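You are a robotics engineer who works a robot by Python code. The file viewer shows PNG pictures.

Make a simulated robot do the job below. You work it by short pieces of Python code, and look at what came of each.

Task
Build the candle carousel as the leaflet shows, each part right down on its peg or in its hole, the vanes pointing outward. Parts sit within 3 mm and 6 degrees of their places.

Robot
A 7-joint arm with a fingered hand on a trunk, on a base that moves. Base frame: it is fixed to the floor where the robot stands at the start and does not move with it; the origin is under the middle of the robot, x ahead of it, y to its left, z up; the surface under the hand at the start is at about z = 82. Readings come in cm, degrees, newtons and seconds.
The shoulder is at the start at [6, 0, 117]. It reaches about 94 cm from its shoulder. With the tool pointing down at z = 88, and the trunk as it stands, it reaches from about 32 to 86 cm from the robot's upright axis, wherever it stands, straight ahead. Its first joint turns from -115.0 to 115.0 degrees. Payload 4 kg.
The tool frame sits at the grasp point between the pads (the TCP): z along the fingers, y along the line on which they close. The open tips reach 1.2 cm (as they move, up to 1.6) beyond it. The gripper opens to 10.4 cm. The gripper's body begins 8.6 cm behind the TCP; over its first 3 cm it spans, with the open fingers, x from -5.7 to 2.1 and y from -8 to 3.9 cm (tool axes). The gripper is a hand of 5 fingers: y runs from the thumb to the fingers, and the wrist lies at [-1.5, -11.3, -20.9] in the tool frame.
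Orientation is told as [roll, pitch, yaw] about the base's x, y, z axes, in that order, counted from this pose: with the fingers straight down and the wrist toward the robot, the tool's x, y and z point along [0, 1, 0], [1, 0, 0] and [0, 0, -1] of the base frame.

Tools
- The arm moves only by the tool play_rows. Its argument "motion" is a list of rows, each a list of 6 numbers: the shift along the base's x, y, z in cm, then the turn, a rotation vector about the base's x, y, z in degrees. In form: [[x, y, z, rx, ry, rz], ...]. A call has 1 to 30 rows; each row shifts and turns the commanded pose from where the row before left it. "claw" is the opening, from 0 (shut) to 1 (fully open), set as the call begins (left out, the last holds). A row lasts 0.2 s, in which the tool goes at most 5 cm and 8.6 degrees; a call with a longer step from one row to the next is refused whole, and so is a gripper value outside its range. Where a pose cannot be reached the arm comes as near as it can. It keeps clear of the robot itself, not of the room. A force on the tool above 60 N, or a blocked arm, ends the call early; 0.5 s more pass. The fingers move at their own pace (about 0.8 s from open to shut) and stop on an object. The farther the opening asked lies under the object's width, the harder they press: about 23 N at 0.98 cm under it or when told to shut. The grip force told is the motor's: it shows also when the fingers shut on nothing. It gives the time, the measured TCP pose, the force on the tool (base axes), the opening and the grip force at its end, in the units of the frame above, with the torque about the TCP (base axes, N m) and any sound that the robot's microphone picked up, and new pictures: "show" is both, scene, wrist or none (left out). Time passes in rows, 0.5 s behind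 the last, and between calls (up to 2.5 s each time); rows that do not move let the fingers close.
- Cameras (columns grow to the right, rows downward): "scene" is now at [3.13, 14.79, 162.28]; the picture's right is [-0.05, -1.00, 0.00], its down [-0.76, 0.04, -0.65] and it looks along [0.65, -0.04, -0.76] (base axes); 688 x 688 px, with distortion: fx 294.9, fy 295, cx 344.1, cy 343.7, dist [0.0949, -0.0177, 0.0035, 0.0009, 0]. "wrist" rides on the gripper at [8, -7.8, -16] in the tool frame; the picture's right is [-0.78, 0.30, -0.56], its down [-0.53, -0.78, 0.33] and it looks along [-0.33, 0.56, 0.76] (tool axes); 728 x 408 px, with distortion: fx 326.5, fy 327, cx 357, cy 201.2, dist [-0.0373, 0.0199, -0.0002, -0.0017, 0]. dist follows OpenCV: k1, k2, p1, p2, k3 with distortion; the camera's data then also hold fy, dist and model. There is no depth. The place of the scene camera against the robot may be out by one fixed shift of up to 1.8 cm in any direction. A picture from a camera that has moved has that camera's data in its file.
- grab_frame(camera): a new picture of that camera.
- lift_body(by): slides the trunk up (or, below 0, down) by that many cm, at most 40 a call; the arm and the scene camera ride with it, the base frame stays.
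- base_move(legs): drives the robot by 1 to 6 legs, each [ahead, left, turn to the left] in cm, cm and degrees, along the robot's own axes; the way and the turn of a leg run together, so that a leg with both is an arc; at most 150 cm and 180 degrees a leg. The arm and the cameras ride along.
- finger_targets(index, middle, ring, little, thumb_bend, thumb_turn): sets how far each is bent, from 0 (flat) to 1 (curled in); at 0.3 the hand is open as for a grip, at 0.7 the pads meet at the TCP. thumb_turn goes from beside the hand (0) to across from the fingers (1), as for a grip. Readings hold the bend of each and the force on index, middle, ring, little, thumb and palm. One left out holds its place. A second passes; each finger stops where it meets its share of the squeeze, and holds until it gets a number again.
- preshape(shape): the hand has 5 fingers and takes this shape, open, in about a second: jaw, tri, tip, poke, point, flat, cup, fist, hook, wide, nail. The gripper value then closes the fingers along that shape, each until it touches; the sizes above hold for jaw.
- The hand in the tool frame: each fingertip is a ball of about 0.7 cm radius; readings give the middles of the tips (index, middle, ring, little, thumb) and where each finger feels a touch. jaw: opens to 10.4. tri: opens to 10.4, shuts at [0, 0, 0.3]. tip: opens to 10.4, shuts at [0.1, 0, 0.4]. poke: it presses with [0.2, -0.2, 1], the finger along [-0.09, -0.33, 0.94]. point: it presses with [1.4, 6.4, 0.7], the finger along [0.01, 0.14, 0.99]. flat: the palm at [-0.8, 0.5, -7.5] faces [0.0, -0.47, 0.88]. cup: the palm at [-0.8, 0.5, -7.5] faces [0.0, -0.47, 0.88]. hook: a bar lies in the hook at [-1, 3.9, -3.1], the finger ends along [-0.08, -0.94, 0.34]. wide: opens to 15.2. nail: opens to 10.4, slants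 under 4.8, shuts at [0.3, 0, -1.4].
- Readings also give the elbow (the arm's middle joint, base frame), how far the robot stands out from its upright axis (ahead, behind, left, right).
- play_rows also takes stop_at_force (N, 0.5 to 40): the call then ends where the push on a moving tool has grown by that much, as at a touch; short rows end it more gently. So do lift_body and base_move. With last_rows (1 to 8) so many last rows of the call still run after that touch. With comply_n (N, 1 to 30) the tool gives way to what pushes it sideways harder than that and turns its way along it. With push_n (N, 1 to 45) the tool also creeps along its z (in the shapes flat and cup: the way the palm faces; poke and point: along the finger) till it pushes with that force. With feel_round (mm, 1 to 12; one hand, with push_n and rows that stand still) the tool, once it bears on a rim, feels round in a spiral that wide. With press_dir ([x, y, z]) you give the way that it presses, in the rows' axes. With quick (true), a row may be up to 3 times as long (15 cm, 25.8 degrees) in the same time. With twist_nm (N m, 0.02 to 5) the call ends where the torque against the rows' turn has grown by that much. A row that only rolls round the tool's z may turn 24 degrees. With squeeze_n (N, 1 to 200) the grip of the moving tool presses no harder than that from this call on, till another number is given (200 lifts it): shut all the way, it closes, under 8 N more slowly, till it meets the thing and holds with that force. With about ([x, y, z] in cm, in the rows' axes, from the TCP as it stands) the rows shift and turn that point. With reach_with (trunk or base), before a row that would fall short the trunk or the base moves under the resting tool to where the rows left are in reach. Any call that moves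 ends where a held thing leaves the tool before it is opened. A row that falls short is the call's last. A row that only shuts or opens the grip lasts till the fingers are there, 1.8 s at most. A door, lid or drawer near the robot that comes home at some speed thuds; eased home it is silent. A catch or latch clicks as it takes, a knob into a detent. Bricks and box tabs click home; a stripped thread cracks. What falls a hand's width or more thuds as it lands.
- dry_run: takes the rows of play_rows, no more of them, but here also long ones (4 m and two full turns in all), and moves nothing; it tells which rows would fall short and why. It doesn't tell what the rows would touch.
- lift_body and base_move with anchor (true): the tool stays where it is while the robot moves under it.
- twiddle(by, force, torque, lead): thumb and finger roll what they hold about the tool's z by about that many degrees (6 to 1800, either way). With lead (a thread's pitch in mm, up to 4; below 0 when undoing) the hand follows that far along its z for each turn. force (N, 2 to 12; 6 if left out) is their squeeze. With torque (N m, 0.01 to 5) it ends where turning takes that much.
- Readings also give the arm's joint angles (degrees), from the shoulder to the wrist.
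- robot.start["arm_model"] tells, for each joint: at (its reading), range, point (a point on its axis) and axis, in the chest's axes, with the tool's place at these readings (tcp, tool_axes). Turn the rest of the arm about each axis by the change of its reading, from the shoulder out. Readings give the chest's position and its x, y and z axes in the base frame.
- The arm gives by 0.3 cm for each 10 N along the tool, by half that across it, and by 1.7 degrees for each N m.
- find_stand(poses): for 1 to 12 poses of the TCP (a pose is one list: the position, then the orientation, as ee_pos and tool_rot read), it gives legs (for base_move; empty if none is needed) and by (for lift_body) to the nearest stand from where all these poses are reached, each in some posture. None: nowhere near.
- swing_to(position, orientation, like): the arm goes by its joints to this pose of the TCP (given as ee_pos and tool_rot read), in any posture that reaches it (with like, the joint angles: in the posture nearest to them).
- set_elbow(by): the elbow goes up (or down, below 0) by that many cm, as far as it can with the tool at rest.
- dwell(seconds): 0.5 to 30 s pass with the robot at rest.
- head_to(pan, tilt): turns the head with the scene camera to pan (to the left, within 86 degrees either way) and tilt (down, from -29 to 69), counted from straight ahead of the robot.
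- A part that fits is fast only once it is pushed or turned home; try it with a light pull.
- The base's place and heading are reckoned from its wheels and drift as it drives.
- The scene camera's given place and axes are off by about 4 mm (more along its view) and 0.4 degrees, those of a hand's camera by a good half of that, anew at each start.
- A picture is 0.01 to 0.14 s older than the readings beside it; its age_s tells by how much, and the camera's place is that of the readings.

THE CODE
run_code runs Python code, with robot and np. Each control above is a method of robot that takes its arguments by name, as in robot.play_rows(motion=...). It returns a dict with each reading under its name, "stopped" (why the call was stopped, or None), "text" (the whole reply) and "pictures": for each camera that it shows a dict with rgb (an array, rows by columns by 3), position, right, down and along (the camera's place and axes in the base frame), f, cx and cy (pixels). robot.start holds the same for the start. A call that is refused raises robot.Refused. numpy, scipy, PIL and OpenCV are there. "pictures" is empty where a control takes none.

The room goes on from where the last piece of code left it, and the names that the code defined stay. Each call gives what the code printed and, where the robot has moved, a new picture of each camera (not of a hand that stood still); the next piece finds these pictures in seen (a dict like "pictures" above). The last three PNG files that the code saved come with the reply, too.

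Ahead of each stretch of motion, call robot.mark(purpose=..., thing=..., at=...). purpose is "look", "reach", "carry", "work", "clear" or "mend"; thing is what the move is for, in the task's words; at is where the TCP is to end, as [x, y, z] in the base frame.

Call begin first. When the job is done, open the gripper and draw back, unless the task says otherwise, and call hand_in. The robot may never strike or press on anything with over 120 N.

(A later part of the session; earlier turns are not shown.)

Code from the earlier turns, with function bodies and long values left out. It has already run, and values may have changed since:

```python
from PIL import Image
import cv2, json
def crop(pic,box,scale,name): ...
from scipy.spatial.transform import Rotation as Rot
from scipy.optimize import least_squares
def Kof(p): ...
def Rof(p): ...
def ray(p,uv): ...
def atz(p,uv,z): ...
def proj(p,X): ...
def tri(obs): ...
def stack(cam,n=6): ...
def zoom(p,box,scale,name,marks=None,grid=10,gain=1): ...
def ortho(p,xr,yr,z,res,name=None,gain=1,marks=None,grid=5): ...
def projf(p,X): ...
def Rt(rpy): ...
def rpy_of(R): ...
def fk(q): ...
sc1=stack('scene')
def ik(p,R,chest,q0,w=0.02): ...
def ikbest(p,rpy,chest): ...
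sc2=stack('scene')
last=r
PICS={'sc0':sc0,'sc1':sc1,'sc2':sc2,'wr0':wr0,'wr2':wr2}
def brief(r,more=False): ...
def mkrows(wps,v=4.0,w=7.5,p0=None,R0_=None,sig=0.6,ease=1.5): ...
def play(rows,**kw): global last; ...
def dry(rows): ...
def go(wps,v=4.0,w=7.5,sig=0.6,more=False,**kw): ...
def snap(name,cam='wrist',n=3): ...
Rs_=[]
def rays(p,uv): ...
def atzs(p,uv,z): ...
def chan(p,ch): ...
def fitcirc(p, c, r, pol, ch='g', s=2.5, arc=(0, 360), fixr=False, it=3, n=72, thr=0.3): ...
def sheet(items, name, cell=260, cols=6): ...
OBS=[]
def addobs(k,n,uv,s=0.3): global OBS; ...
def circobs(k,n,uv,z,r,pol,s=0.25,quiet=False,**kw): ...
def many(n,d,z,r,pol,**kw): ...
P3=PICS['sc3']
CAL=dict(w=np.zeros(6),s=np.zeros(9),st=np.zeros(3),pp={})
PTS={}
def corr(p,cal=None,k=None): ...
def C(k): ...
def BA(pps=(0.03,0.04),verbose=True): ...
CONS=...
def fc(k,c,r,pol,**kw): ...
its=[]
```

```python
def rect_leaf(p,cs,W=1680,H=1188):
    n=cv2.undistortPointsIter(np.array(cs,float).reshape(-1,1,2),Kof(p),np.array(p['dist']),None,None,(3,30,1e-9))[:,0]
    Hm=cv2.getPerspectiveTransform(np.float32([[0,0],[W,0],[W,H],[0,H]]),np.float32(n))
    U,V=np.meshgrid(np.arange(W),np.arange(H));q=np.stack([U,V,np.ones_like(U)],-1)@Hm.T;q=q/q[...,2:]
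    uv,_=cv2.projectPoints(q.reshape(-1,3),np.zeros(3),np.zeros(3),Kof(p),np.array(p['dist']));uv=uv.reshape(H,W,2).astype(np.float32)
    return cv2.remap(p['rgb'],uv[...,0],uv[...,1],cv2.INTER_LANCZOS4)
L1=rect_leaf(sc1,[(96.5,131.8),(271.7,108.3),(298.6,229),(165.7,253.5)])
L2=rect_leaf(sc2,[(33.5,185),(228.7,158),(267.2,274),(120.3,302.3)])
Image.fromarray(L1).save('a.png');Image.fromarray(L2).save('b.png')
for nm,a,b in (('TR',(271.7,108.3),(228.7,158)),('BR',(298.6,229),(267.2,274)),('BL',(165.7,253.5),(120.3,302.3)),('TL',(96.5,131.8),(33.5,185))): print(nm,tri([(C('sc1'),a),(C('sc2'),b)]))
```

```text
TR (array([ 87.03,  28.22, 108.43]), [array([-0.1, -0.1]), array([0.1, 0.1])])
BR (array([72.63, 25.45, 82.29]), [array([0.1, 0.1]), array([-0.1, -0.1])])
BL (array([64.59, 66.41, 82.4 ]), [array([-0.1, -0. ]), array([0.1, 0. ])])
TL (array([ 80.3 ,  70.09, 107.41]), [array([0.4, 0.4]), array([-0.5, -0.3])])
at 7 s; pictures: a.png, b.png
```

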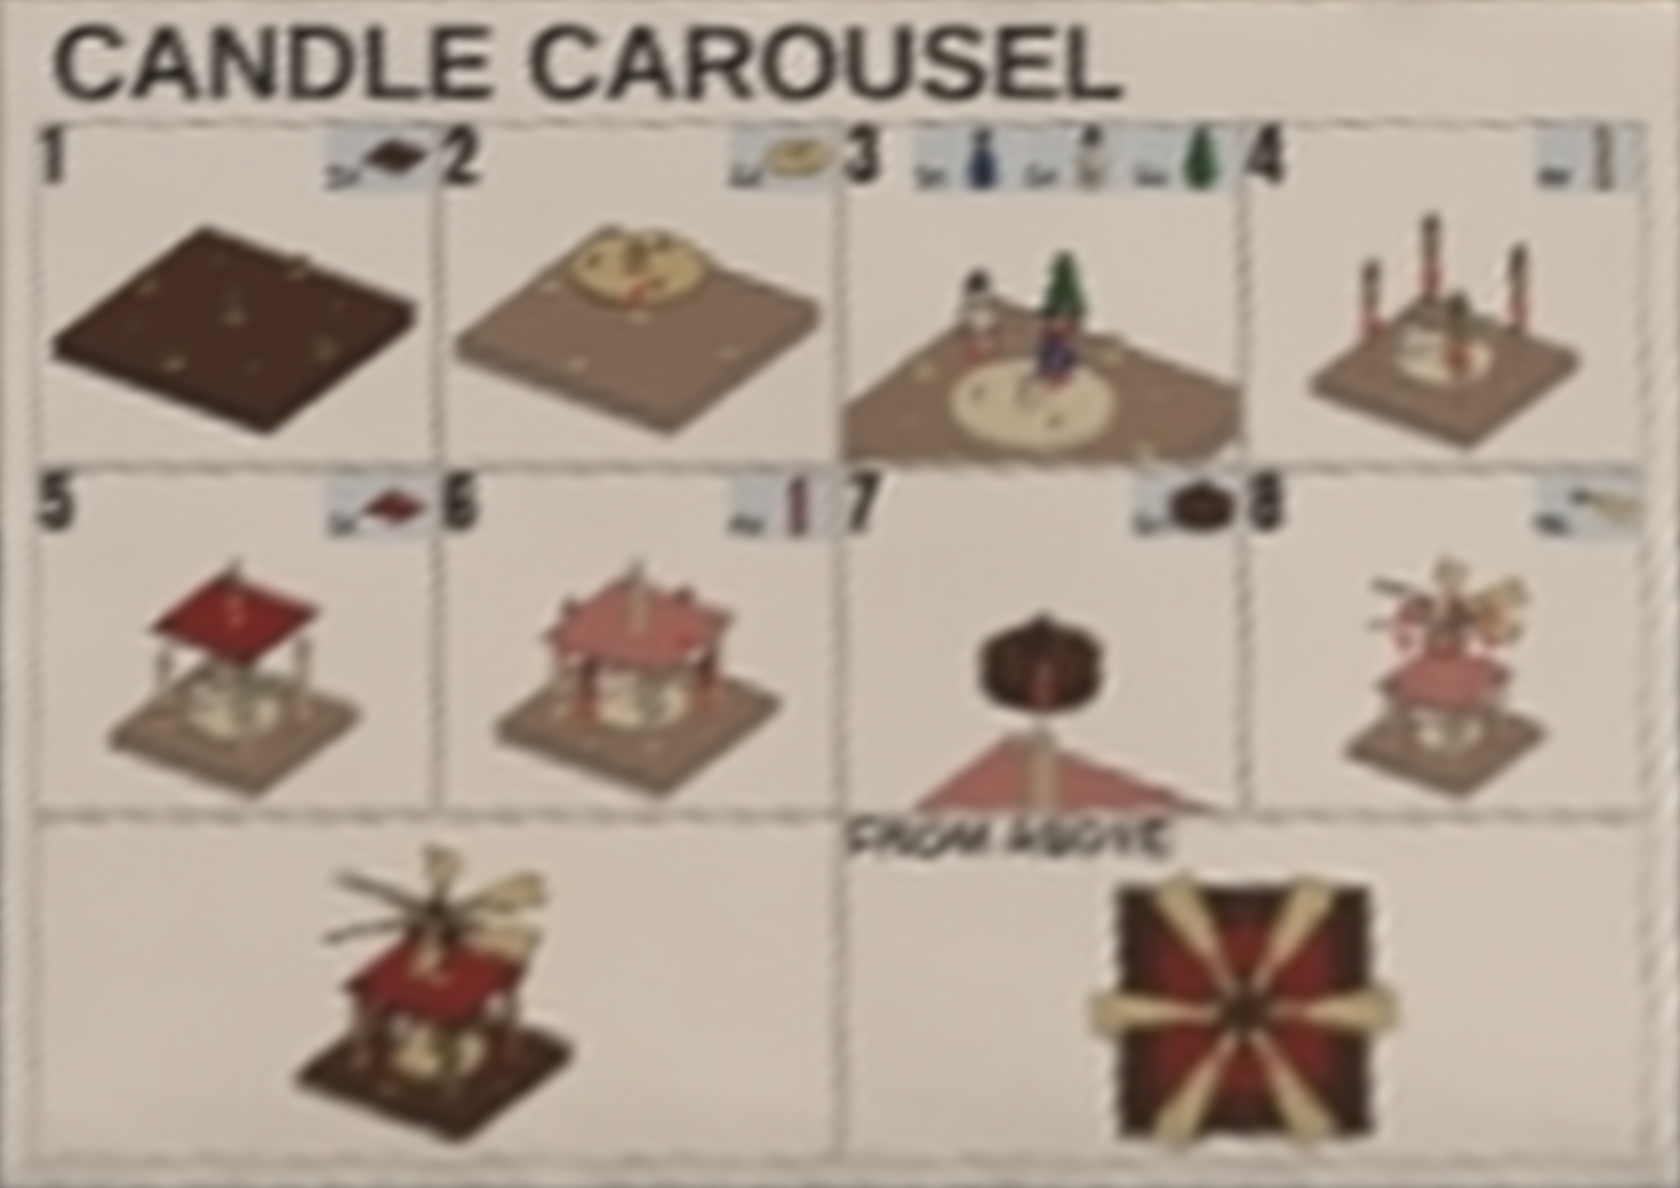

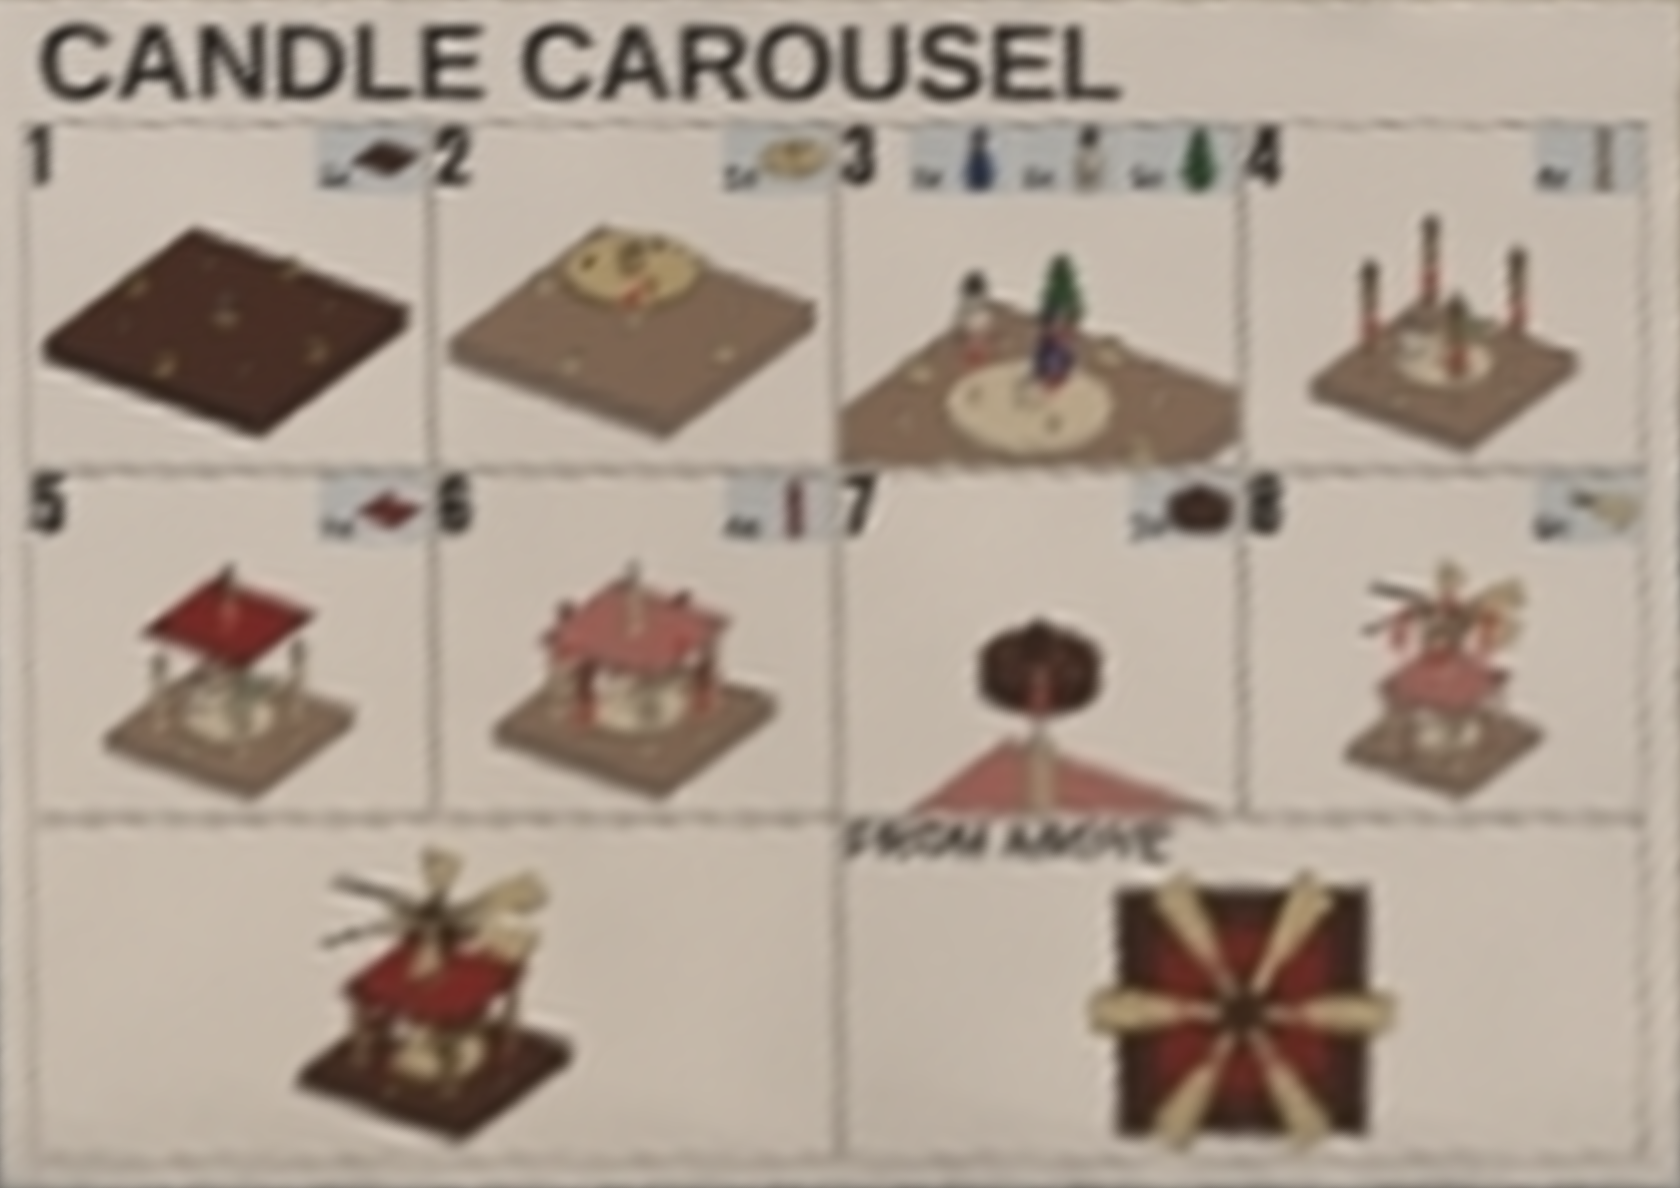

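```python
TTC=np.array([8.0,-7.8,-16.0]);RTC=Rot.from_matrix(np.array(Rs_)).mean().as_matrix()
HE=[]
def toolof(p):
    R=Rof(p)@RTC.T;return np.array(p['position'])-R@TTC,R
def pose():
    p=robot.grab_frame(camera='wrist')['pictures']['wrist']
    R=Rt(last['tool_rot']);HE.append((R.T@(p['position']-np.array(last['ee_pos'])),R.T@Rof(p)))
    return toolof(p)
def go(wps,v=4.0,w=7.5,sig=0.6,more=False,pre=0,post=0,**kw):
    t,R=pose();rows=[[0]*6]*pre+mkrows(wps,v,w,p0=t,R0_=R,sig=sig)+[[0]*6]*post;r=play(rows,**kw);brief(r,more)
    t,R=pose();print('   true',t,rpy_of(R));return r
def grip(claw=0,n=1,**kw):
    r=play([[0]*6]*n,claw=claw,**kw);brief(r,True);t,R=pose();print('   true',t,rpy_of(R));return r
t,R=pose();print(t,rpy_of(R))
R=Rt([0,0,20]);tgt=np.array([58.89,-15.16,84.6])-R@[0,0.12,0]
robot.mark(purpose="reach",thing="turntable disc",at=tgt.tolist())
go([(np.r_[tgt[:2],88],20,3),(tgt,20,1.5)])
p=snap('w4');zoom(p,(200,100,500,408),4,'a.png')
```

```text
[ 58.75 -14.53  92.94] [-0.09 -0.16 19.89]
time_s 9.2 | stopped None | ee_pos [58.73, -15.15, 84.79] | tool_rot [0.2, 0.3, 19.8] | wrist_force [1.2, 0.1, -0.3] | moment [0.01, -0.01, 0.04] | finger_gap 4.26 | grasp_force 0.1 | finger forces [0.0, 0.0, 0.1, 0.0, 0.1, 0.0] | joint angles [9.2, 48.5, -13.2, 129.4, 130.9, 41.6, -165.2]
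   > joints allow a turn about the tool's z of: [30.0, -210.0]
   true [ 58.89 -15.19  84.69] [ 0.18  0.24 19.86]
at 9 s; pictures: scene, wrist, a.png
```

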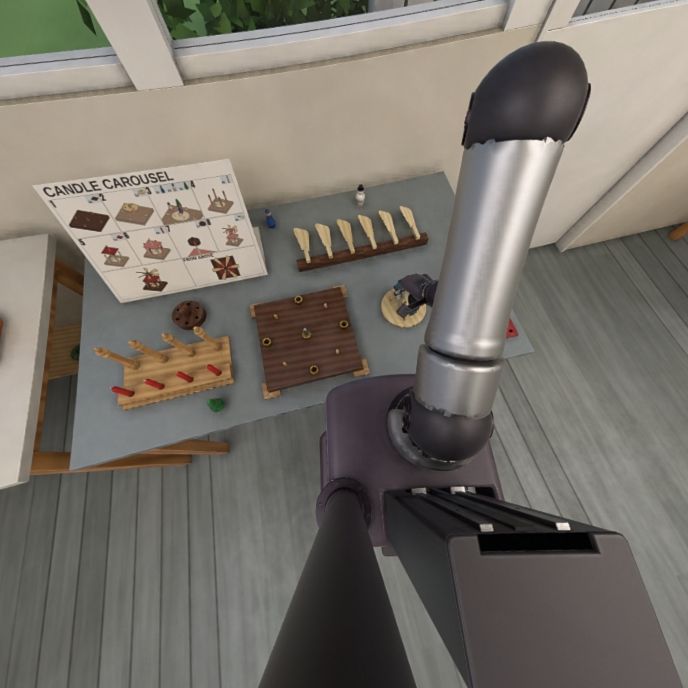

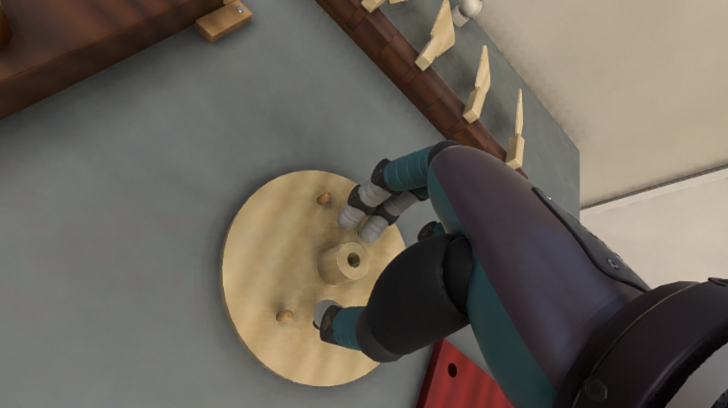

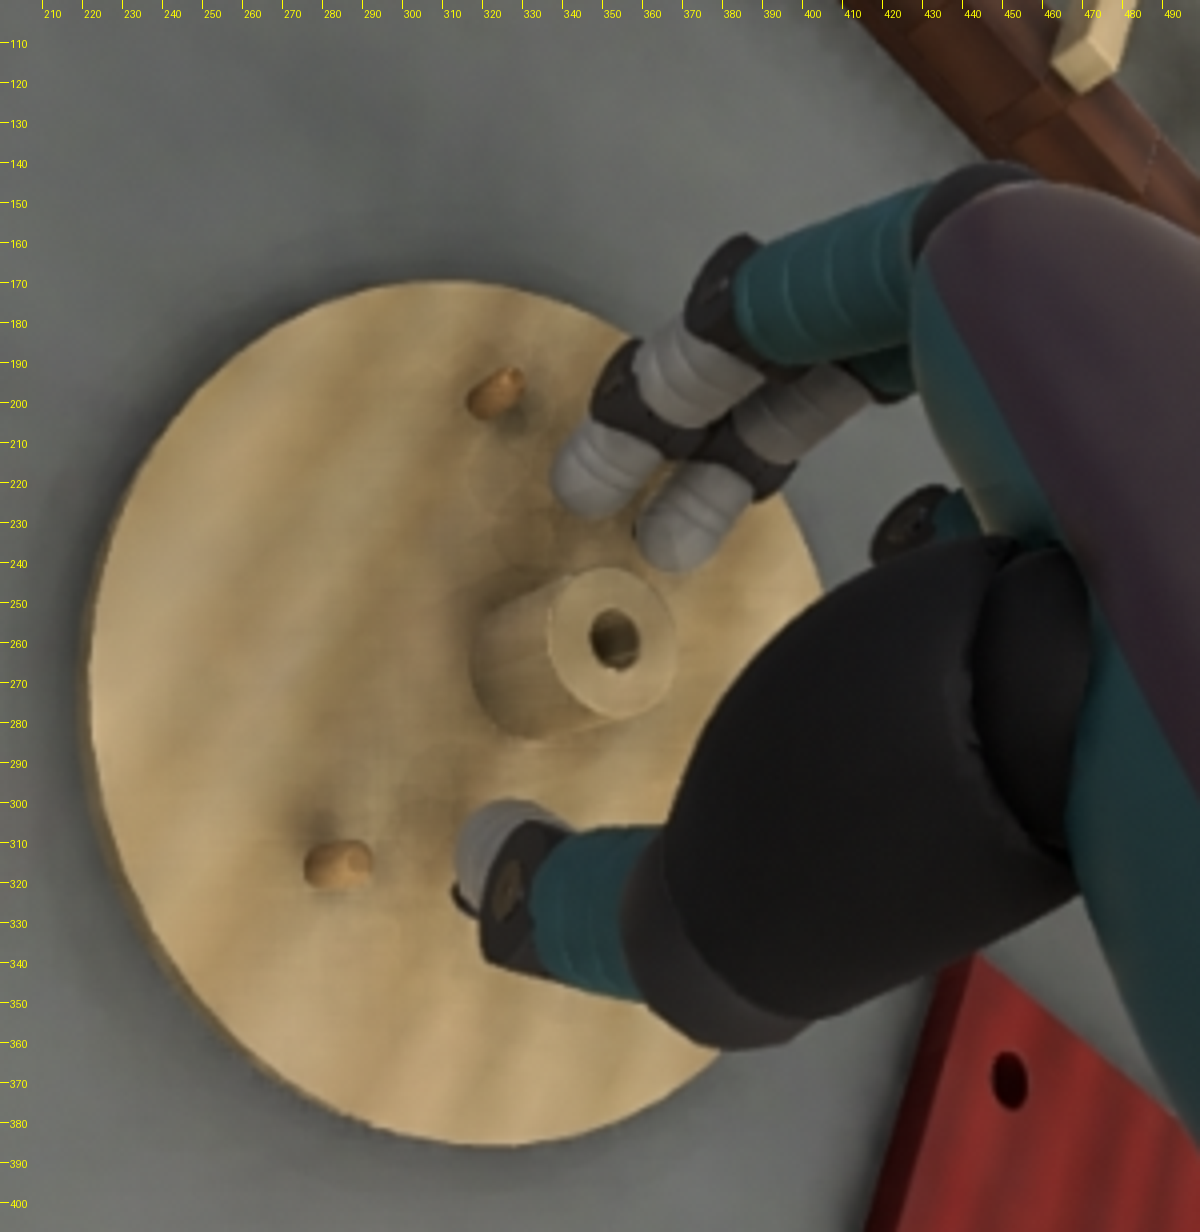

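```python
its=[]
circobs('w4','dh',(353.3,259.3),85.25,0.43,1);circobs('w4','rFL',(452,369.3),82.9,0.47,1,ch='r')
addobs('w4','scrFR',(240.5,10.2),0.6)
_=BA()
def tipsW(k):
    p=PICS[k];t,R=toolof(p);return t+p['tips']@R.T
p=PICS['w4'];print(p['tips'],proj(C('w4'),tipsW('w4')),proj(p,tipsW('w4')))
zoom(p,(300,180,400,340),8,'a.png',marks=proj(C('w4'),tipsW('w4')))
zoom(p,(180,0,280,50),8,'b.png')
t,R=toolof(p);print(R.T@(PTS['dh']-t))
```

```text
w4 dh [ 58.77 -15.07  85.25] r 0.429 rms 0.12 n 72
w4 rFL [ 60.57 -26.68  82.9 ] r 0.464 rms 0.09 n 72
cost 11.1 nres 181 npar 99
w [ 0.07 -0.04  0.3  -0.03  0.27 -0.25] +- [0.18 0.17 0.25 0.14 0.12 0.11]
s [ 0.03  0.01 -0.24 -0.27  0.07  0.39  0.85 -0.2   0.72] st [ 0.11 -0.16 -0.02]
  cF [61.29 15.46 86.16] +- [0.22 0.18 0.27]
  cL [48.67 24.   86.15] +- [0.22 0.19 0.27]
  cN [40.12 11.4  86.15] +- [0.2  0.17 0.27]
  cR [52.76  2.86 86.15] +- [0.2  0.17 0.27]
  dh [ 59.02 -15.17  85.17] +- [0.21 0.17 0.27]
  rFL [ 60.9  -26.86  82.82] +- [0.22 0.18 0.28]
  rFR [ 63.63 -40.99  82.82] +- [0.23 0.19 0.28]
  rNL [ 46.74 -29.56  82.81] +- [0.21 0.17 0.28]
  rpin [ 55.2  -35.33  92.53] +- [0.22 0.18 0.32]
  scrFR [66.96  2.64 82.5 ] +- [0.25 0.21 0.31]
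  tc [111.94 -35.53  81.86] +- [0.58 0.3  0.45]
  sc0 [ 0.    0.   -0.    0.01  0.    0.02] 
  sc1 [-0.01 -0.   -0.   -0.01  0.02 -0.01] 
  sc2 [ 0.   -0.    0.01 -0.01 -0.01 -0.01] 
  sc3 [ 0.   -0.    0.   -0.   -0.01 -0.  ] 
  w3 [ 0.03  0.   -0.01  0.01 -0.03  0.  ] tc(0.0,-0.6) scrFR(0.4,0.0)
  w4 [-0.02  0.01  0.01 -0.    0.01  0.01] scrFR(-1.2,-0.1)
  wr0 [ 0.01 -0.   -0.01  0.01 -0.   -0.01] 
  wr2 [-0.01 -0.01  0.   -0.02  0.02 -0.  ] 
[[ 0.88  2.97  0.35]
 [-0.91  2.9   0.34]
 [-2.55 -0.65 -5.43]
 [-3.62 -0.78 -6.26]
 [-0.01 -3.01  0.29]] [[348.65 215.47]
 [370.03 230.8 ]
 [448.01 278.73]
 [476.96 289.03]
 [327.46 312.97]] [[351.2  214.94]
 [372.35 230.  ]
 [449.56 276.48]
 [478.11 286.48]
 [330.95 310.9 ]]
[-0.03  0.12 -0.48]
at 9 s; pictures: a.png, b.png
```

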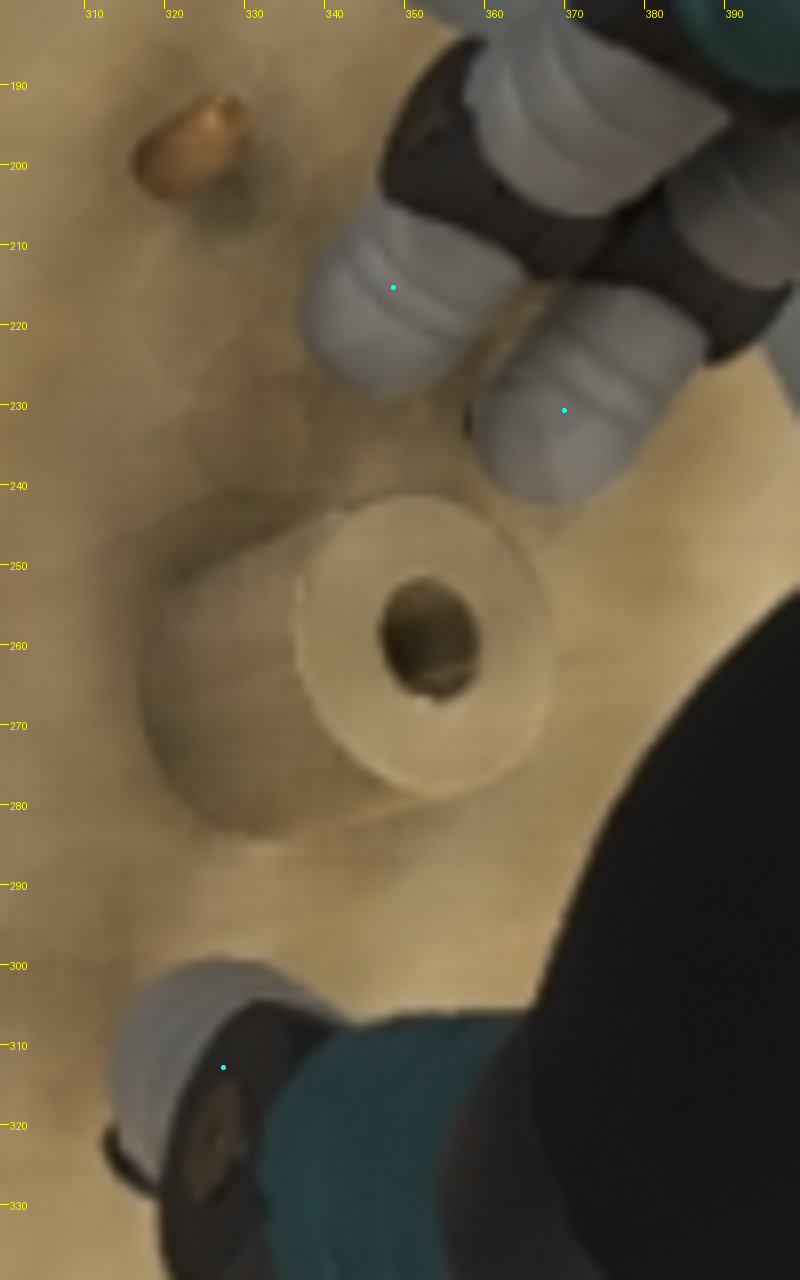

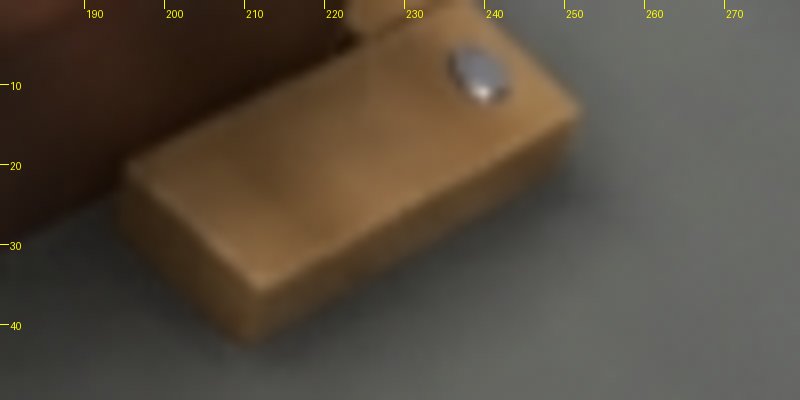

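```python
addobs('w4','scrFR',(239.5,8.7),0.5)
grip(0,squeeze_n=15)
p=snap('w5');zoom(p,(200,150,450,408),4,'a.png')
```

```text
time_s 10.8 | stopped None | ee_pos [58.73, -15.17, 84.76] | tool_rot [0.2, 0.3, 19.9] | wrist_force [0.0, 0.4, -0.3] | moment [0.01, -0.02, 0.03] | finger_gap 1.61 | grasp_force 15.1 | finger forces [6.9, 6.7, 0.1, 0.0, 12.9, 0.0] | joint angles [9.1, 48.5, -13.3, 129.4, 131.0, 41.6, -165.2]
tips [[0.97, 1.39, 0.32], [-0.92, 1.42, 0.28], [-2.45, -0.73, -5.87], [-3.63, -0.79, -6.41], [0.11, -1.42, 0.18]]
   > mean force: [0.07, 0.07, 0.12]
   > touch: [[0.57, 1.01, 0.38], [-0.62, 1.02, 0.38], -, -, [-0.03, -0.84, 0.25]]
   > joints allow a turn about the tool's z of: [30.0, -210.0]
   true [ 58.89 -15.2   84.67] [ 0.14  0.24 19.88]
at 11 s; pictures: scene, wrist, a.png
```

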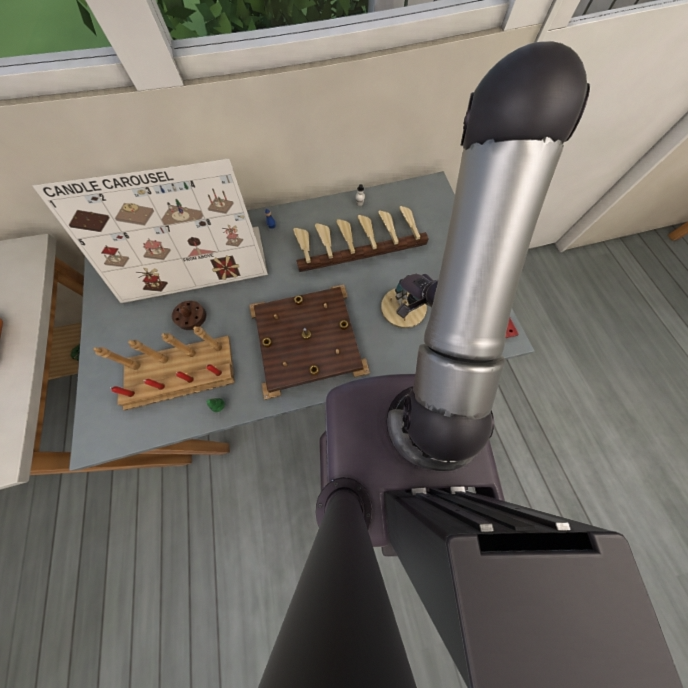

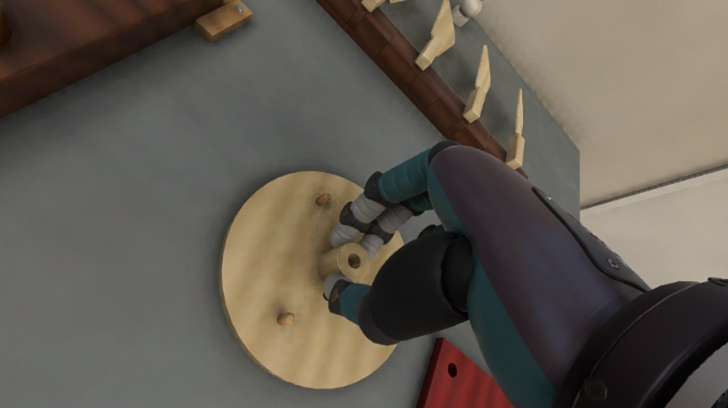

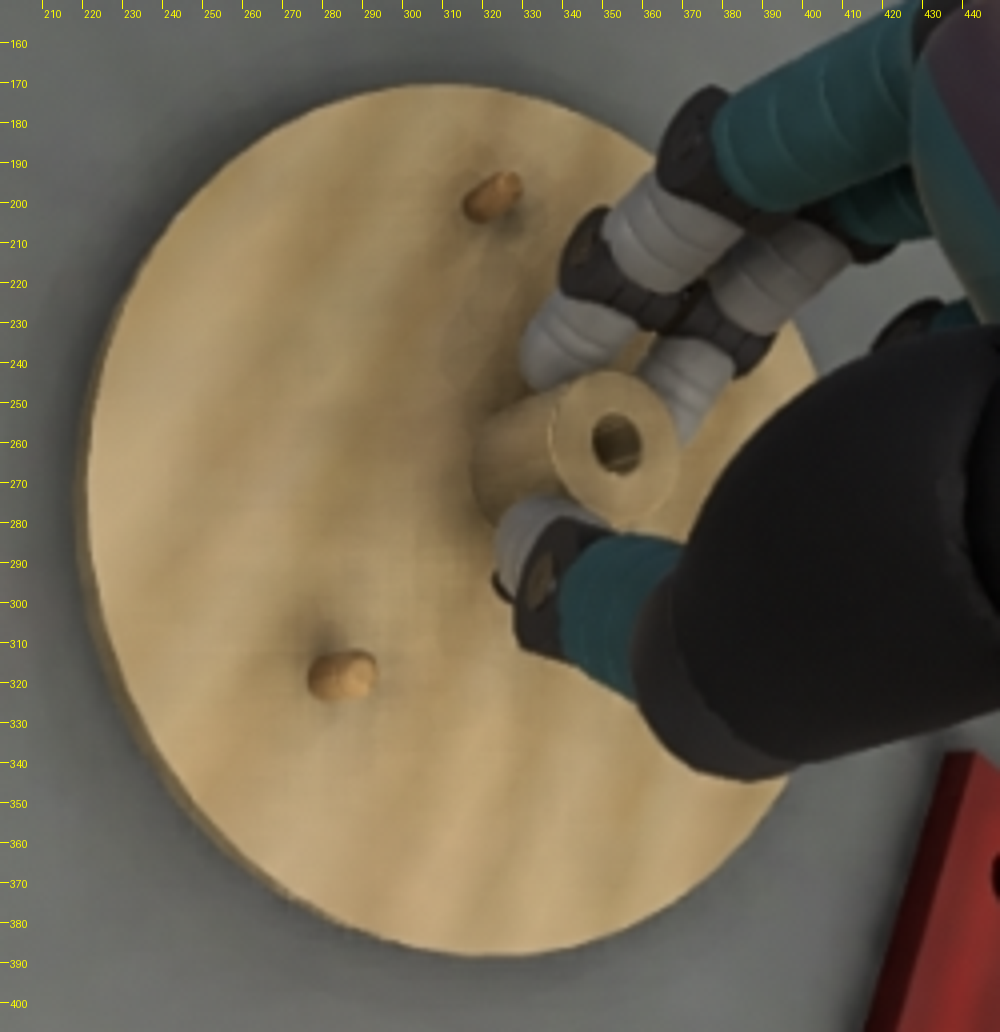

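```python
robot.mark(purpose="carry",thing="turntable disc onto the base's centre pin",at=[50.7,13.4,88])
wps=[([58.8,-15.0,90],20,3),([57,-9,94],40),([53.8,2,94],72)]
t,R=pose();print(dry(mkrows(wps,p0=t,R0_=R))['text'])
go(wps,more=True)
p=snap('w6');zoom(p,(0,0,480,408),3,'a.png',grid=20)
```

```text
every row is in reach
fingertips at the last pose, as now bent (base frame): [[53.3, 3.5, 93.6], [55.0, 2.9, 93.7], [55.9, 0.4, 99.9], [56.9, 0.0, 100.5], [53.2, 0.6, 93.8]]
time_s 13.9 | stopped None | ee_pos [53.8, 1.99, 94.15] | tool_rot [-0.1, -0.2, 72.0] | wrist_force [0.1, 1.1, 0.9] | moment [-0.05, -0.02, 0.0] | finger_gap 1.41 | grasp_force 14.7 | finger forces [7.7, 7.2, 0.1, 0.1, 13.5, 0.0] | joint angles [-4.4, 28.2, -3.4, 131.6, 82.3, 36.7, -146.0]
tips [[0.93, 1.29, 0.38], [-0.91, 1.41, 0.38], [-2.53, -0.39, -6.44], [-3.67, -0.6, -7.14], [0.0, -1.45, 0.19]]
   > touch: [[0.65, 0.97, 0.44], [-0.58, 0.98, 0.34], -, -, [-0.15, -1.05, 0.23]]
   > joints allow a turn about the tool's z of: [50.0, -190.0]
   true [53.79  1.83 94.09] [-0.09 -0.14 72.06]
at 14 s; pictures: scene, wrist, a.png
```

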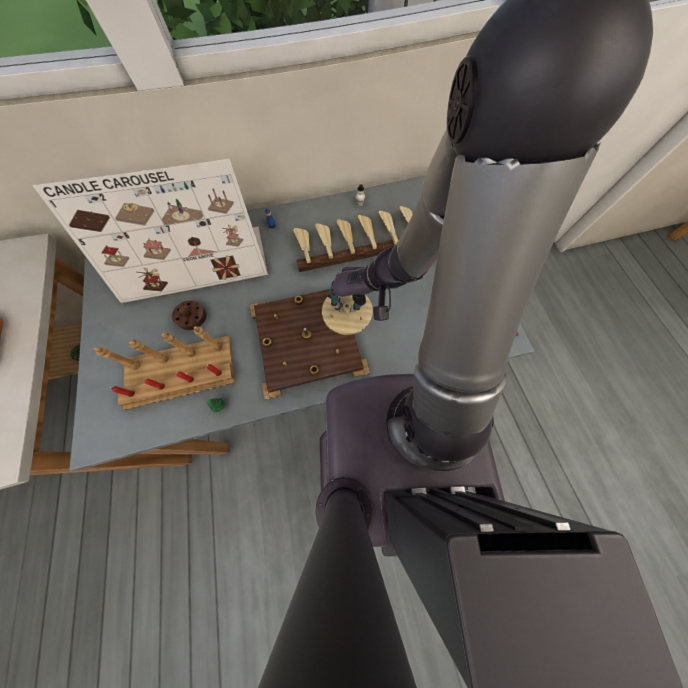

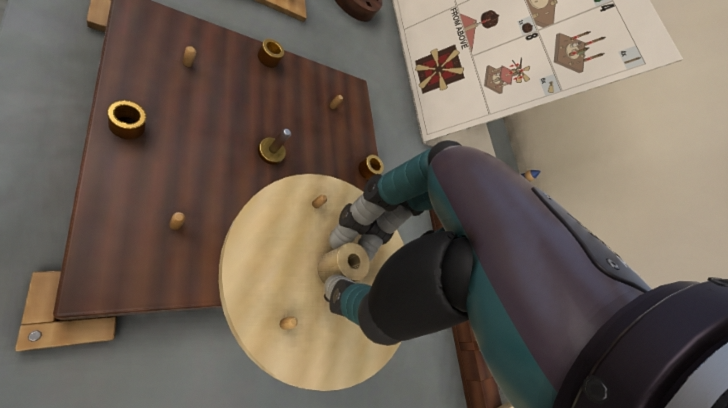

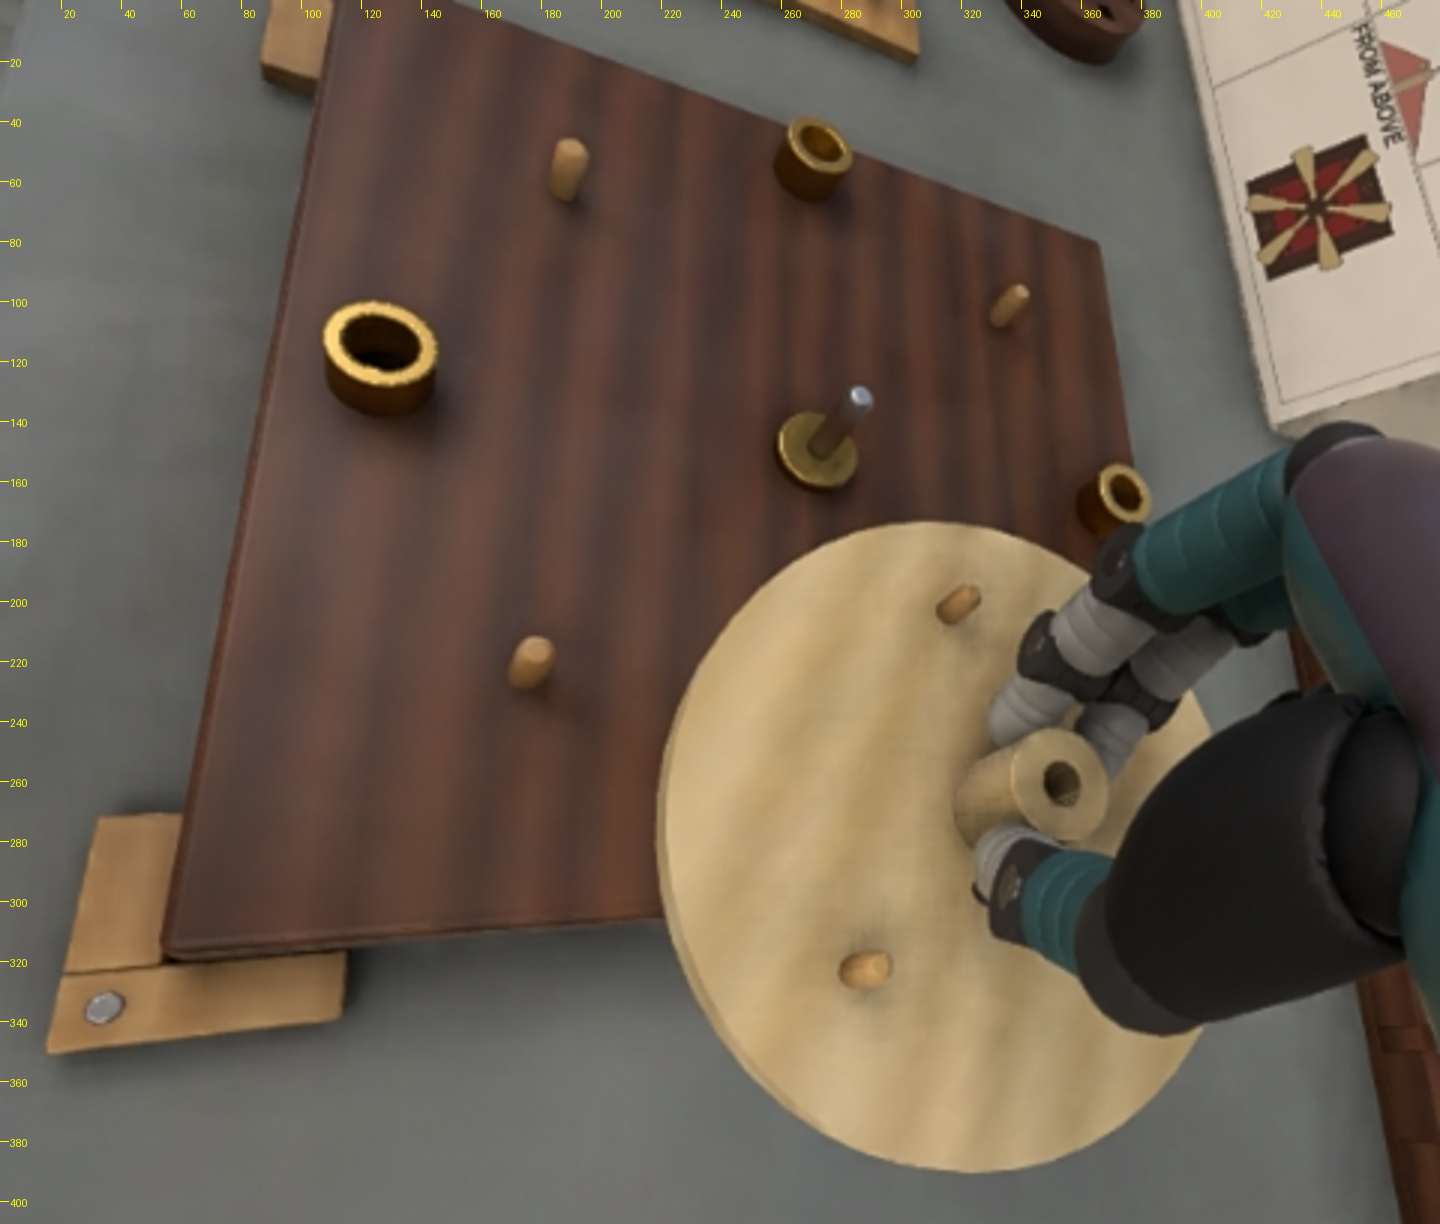

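```python
its=[]
def seed(k,n,r,pol,z=None,**kw):
    uv=proj(C(k),PTS[n])[0];return circobs(k,n,uv,PTS[n][2],r,pol,**kw)
for n in ('cN','cL','cF'): seed('w6',n,0.74,1,s=0.3)
print(PTS['cN'],PTS['cL'],PTS['cF'])
cc=(PTS['cN']+PTS['cL']+PTS['cF']+PTS['cR'])/4
for k in ('w6','sc2','sc3','sc1'): circobs(k,'wash',proj(C(k),[cc[0],cc[1],85.2])[0],85.2,1.2,-1,ch='G',s=0.4)
sheet(its,'a.png',cell=300,cols=4);its=[]
addobs('w6','pin',(286,131.3),0.5);addobs('sc2','pin',(304.5,328.6),0.5);addobs('sc0','pin',(338.5,388),0.5)
_=BA()
zoom(PICS['w6'],(150,30,360,240),7,'b.png')
```

```text
w6 cN [39.83 11.2  86.15] r 0.766 rms 0.10 n 72
w6 cL [48.47 23.88 86.15] r 0.702 rms 0.11 n 72
w6 cF [61.17 15.25 86.16] r 0.705 rms 0.15 n 72
[40.12 11.4  86.15] [48.67 24.   86.15] [61.29 15.46 86.16]
w6 wash [50.51 13.19 85.2 ] r 1.219 rms 0.10 n 59
sc2 wash [49.85 13.64 85.2 ] r 1.255 rms 0.09 n 61
sc3 wash [49.88 13.67 85.2 ] r 1.251 rms 0.11 n 65
sc1 wash [49.78 14.08 85.2 ] r 1.258 rms 0.09 n 64
cost 10.8 nres 207 npar 111
w [ 0.17 -0.1   0.5   0.02  0.2  -0.19] +- [0.14 0.1  0.19 0.12 0.09 0.1 ]
s [ 0.05 -0.   -0.24 -0.24 -0.02  0.4   0.97 -0.31  0.68] st [ 0.1  -0.16 -0.02]
  cF [61.51 15.48 86.09] +- [0.11 0.11 0.26]
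  cL [48.86 24.01 86.08] +- [0.11 0.12 0.26]
  cN [40.31 11.38 86.08] +- [0.09 0.09 0.26]
  cR [52.96  2.86 86.08] +- [0.08 0.09 0.26]
  dh [ 59.22 -15.18  85.08] +- [0.08 0.08 0.25]
  pin [50.87 13.43 88.28] +- [0.11 0.14 0.3 ]
  rFL [ 61.11 -26.87  82.69] +- [0.09 0.09 0.25]
  rFR [ 63.84 -41.01  82.69] +- [0.11 0.1  0.25]
  rNL [ 46.94 -29.58  82.69] +- [0.08 0.07 0.25]
  rpin [ 55.41 -35.36  92.4 ] +- [0.1  0.11 0.3 ]
  scrFR [66.98  2.54 82.7 ] +- [0.16 0.13 0.3 ]
  tc [112.29 -35.56  81.67] +- [0.51 0.25 0.43]
  wash [50.92 13.42 85.1 ] +- [0.1  0.12 0.29]
  sc0 [ 0.    0.   -0.    0.01  0.    0.01] 
  sc1 [-0.01 -0.   -0.   -0.01  0.02 -0.  ] 
  sc2 [ 0.   -0.    0.01 -0.01 -0.01 -0.  ] 
  sc3 [ 0.   -0.    0.   -0.   -0.01 -0.  ] 
  w3 [ 0.02 -0.01  0.   -0.   -0.03  0.01] tc(0.0,-0.6)
  w4 [-0.02  0.01  0.   -0.    0.01  0.01] scrFR(-0.4,0.0)
  w6 [-0.    0.01  0.    0.    0.01 -0.  ] 
  wr0 [ 0.01 -0.   -0.01  0.01 -0.   -0.01] 
  wr2 [-0.01 -0.01  0.   -0.01  0.02 -0.  ]
at 14 s; pictures: a.png, b.png
```

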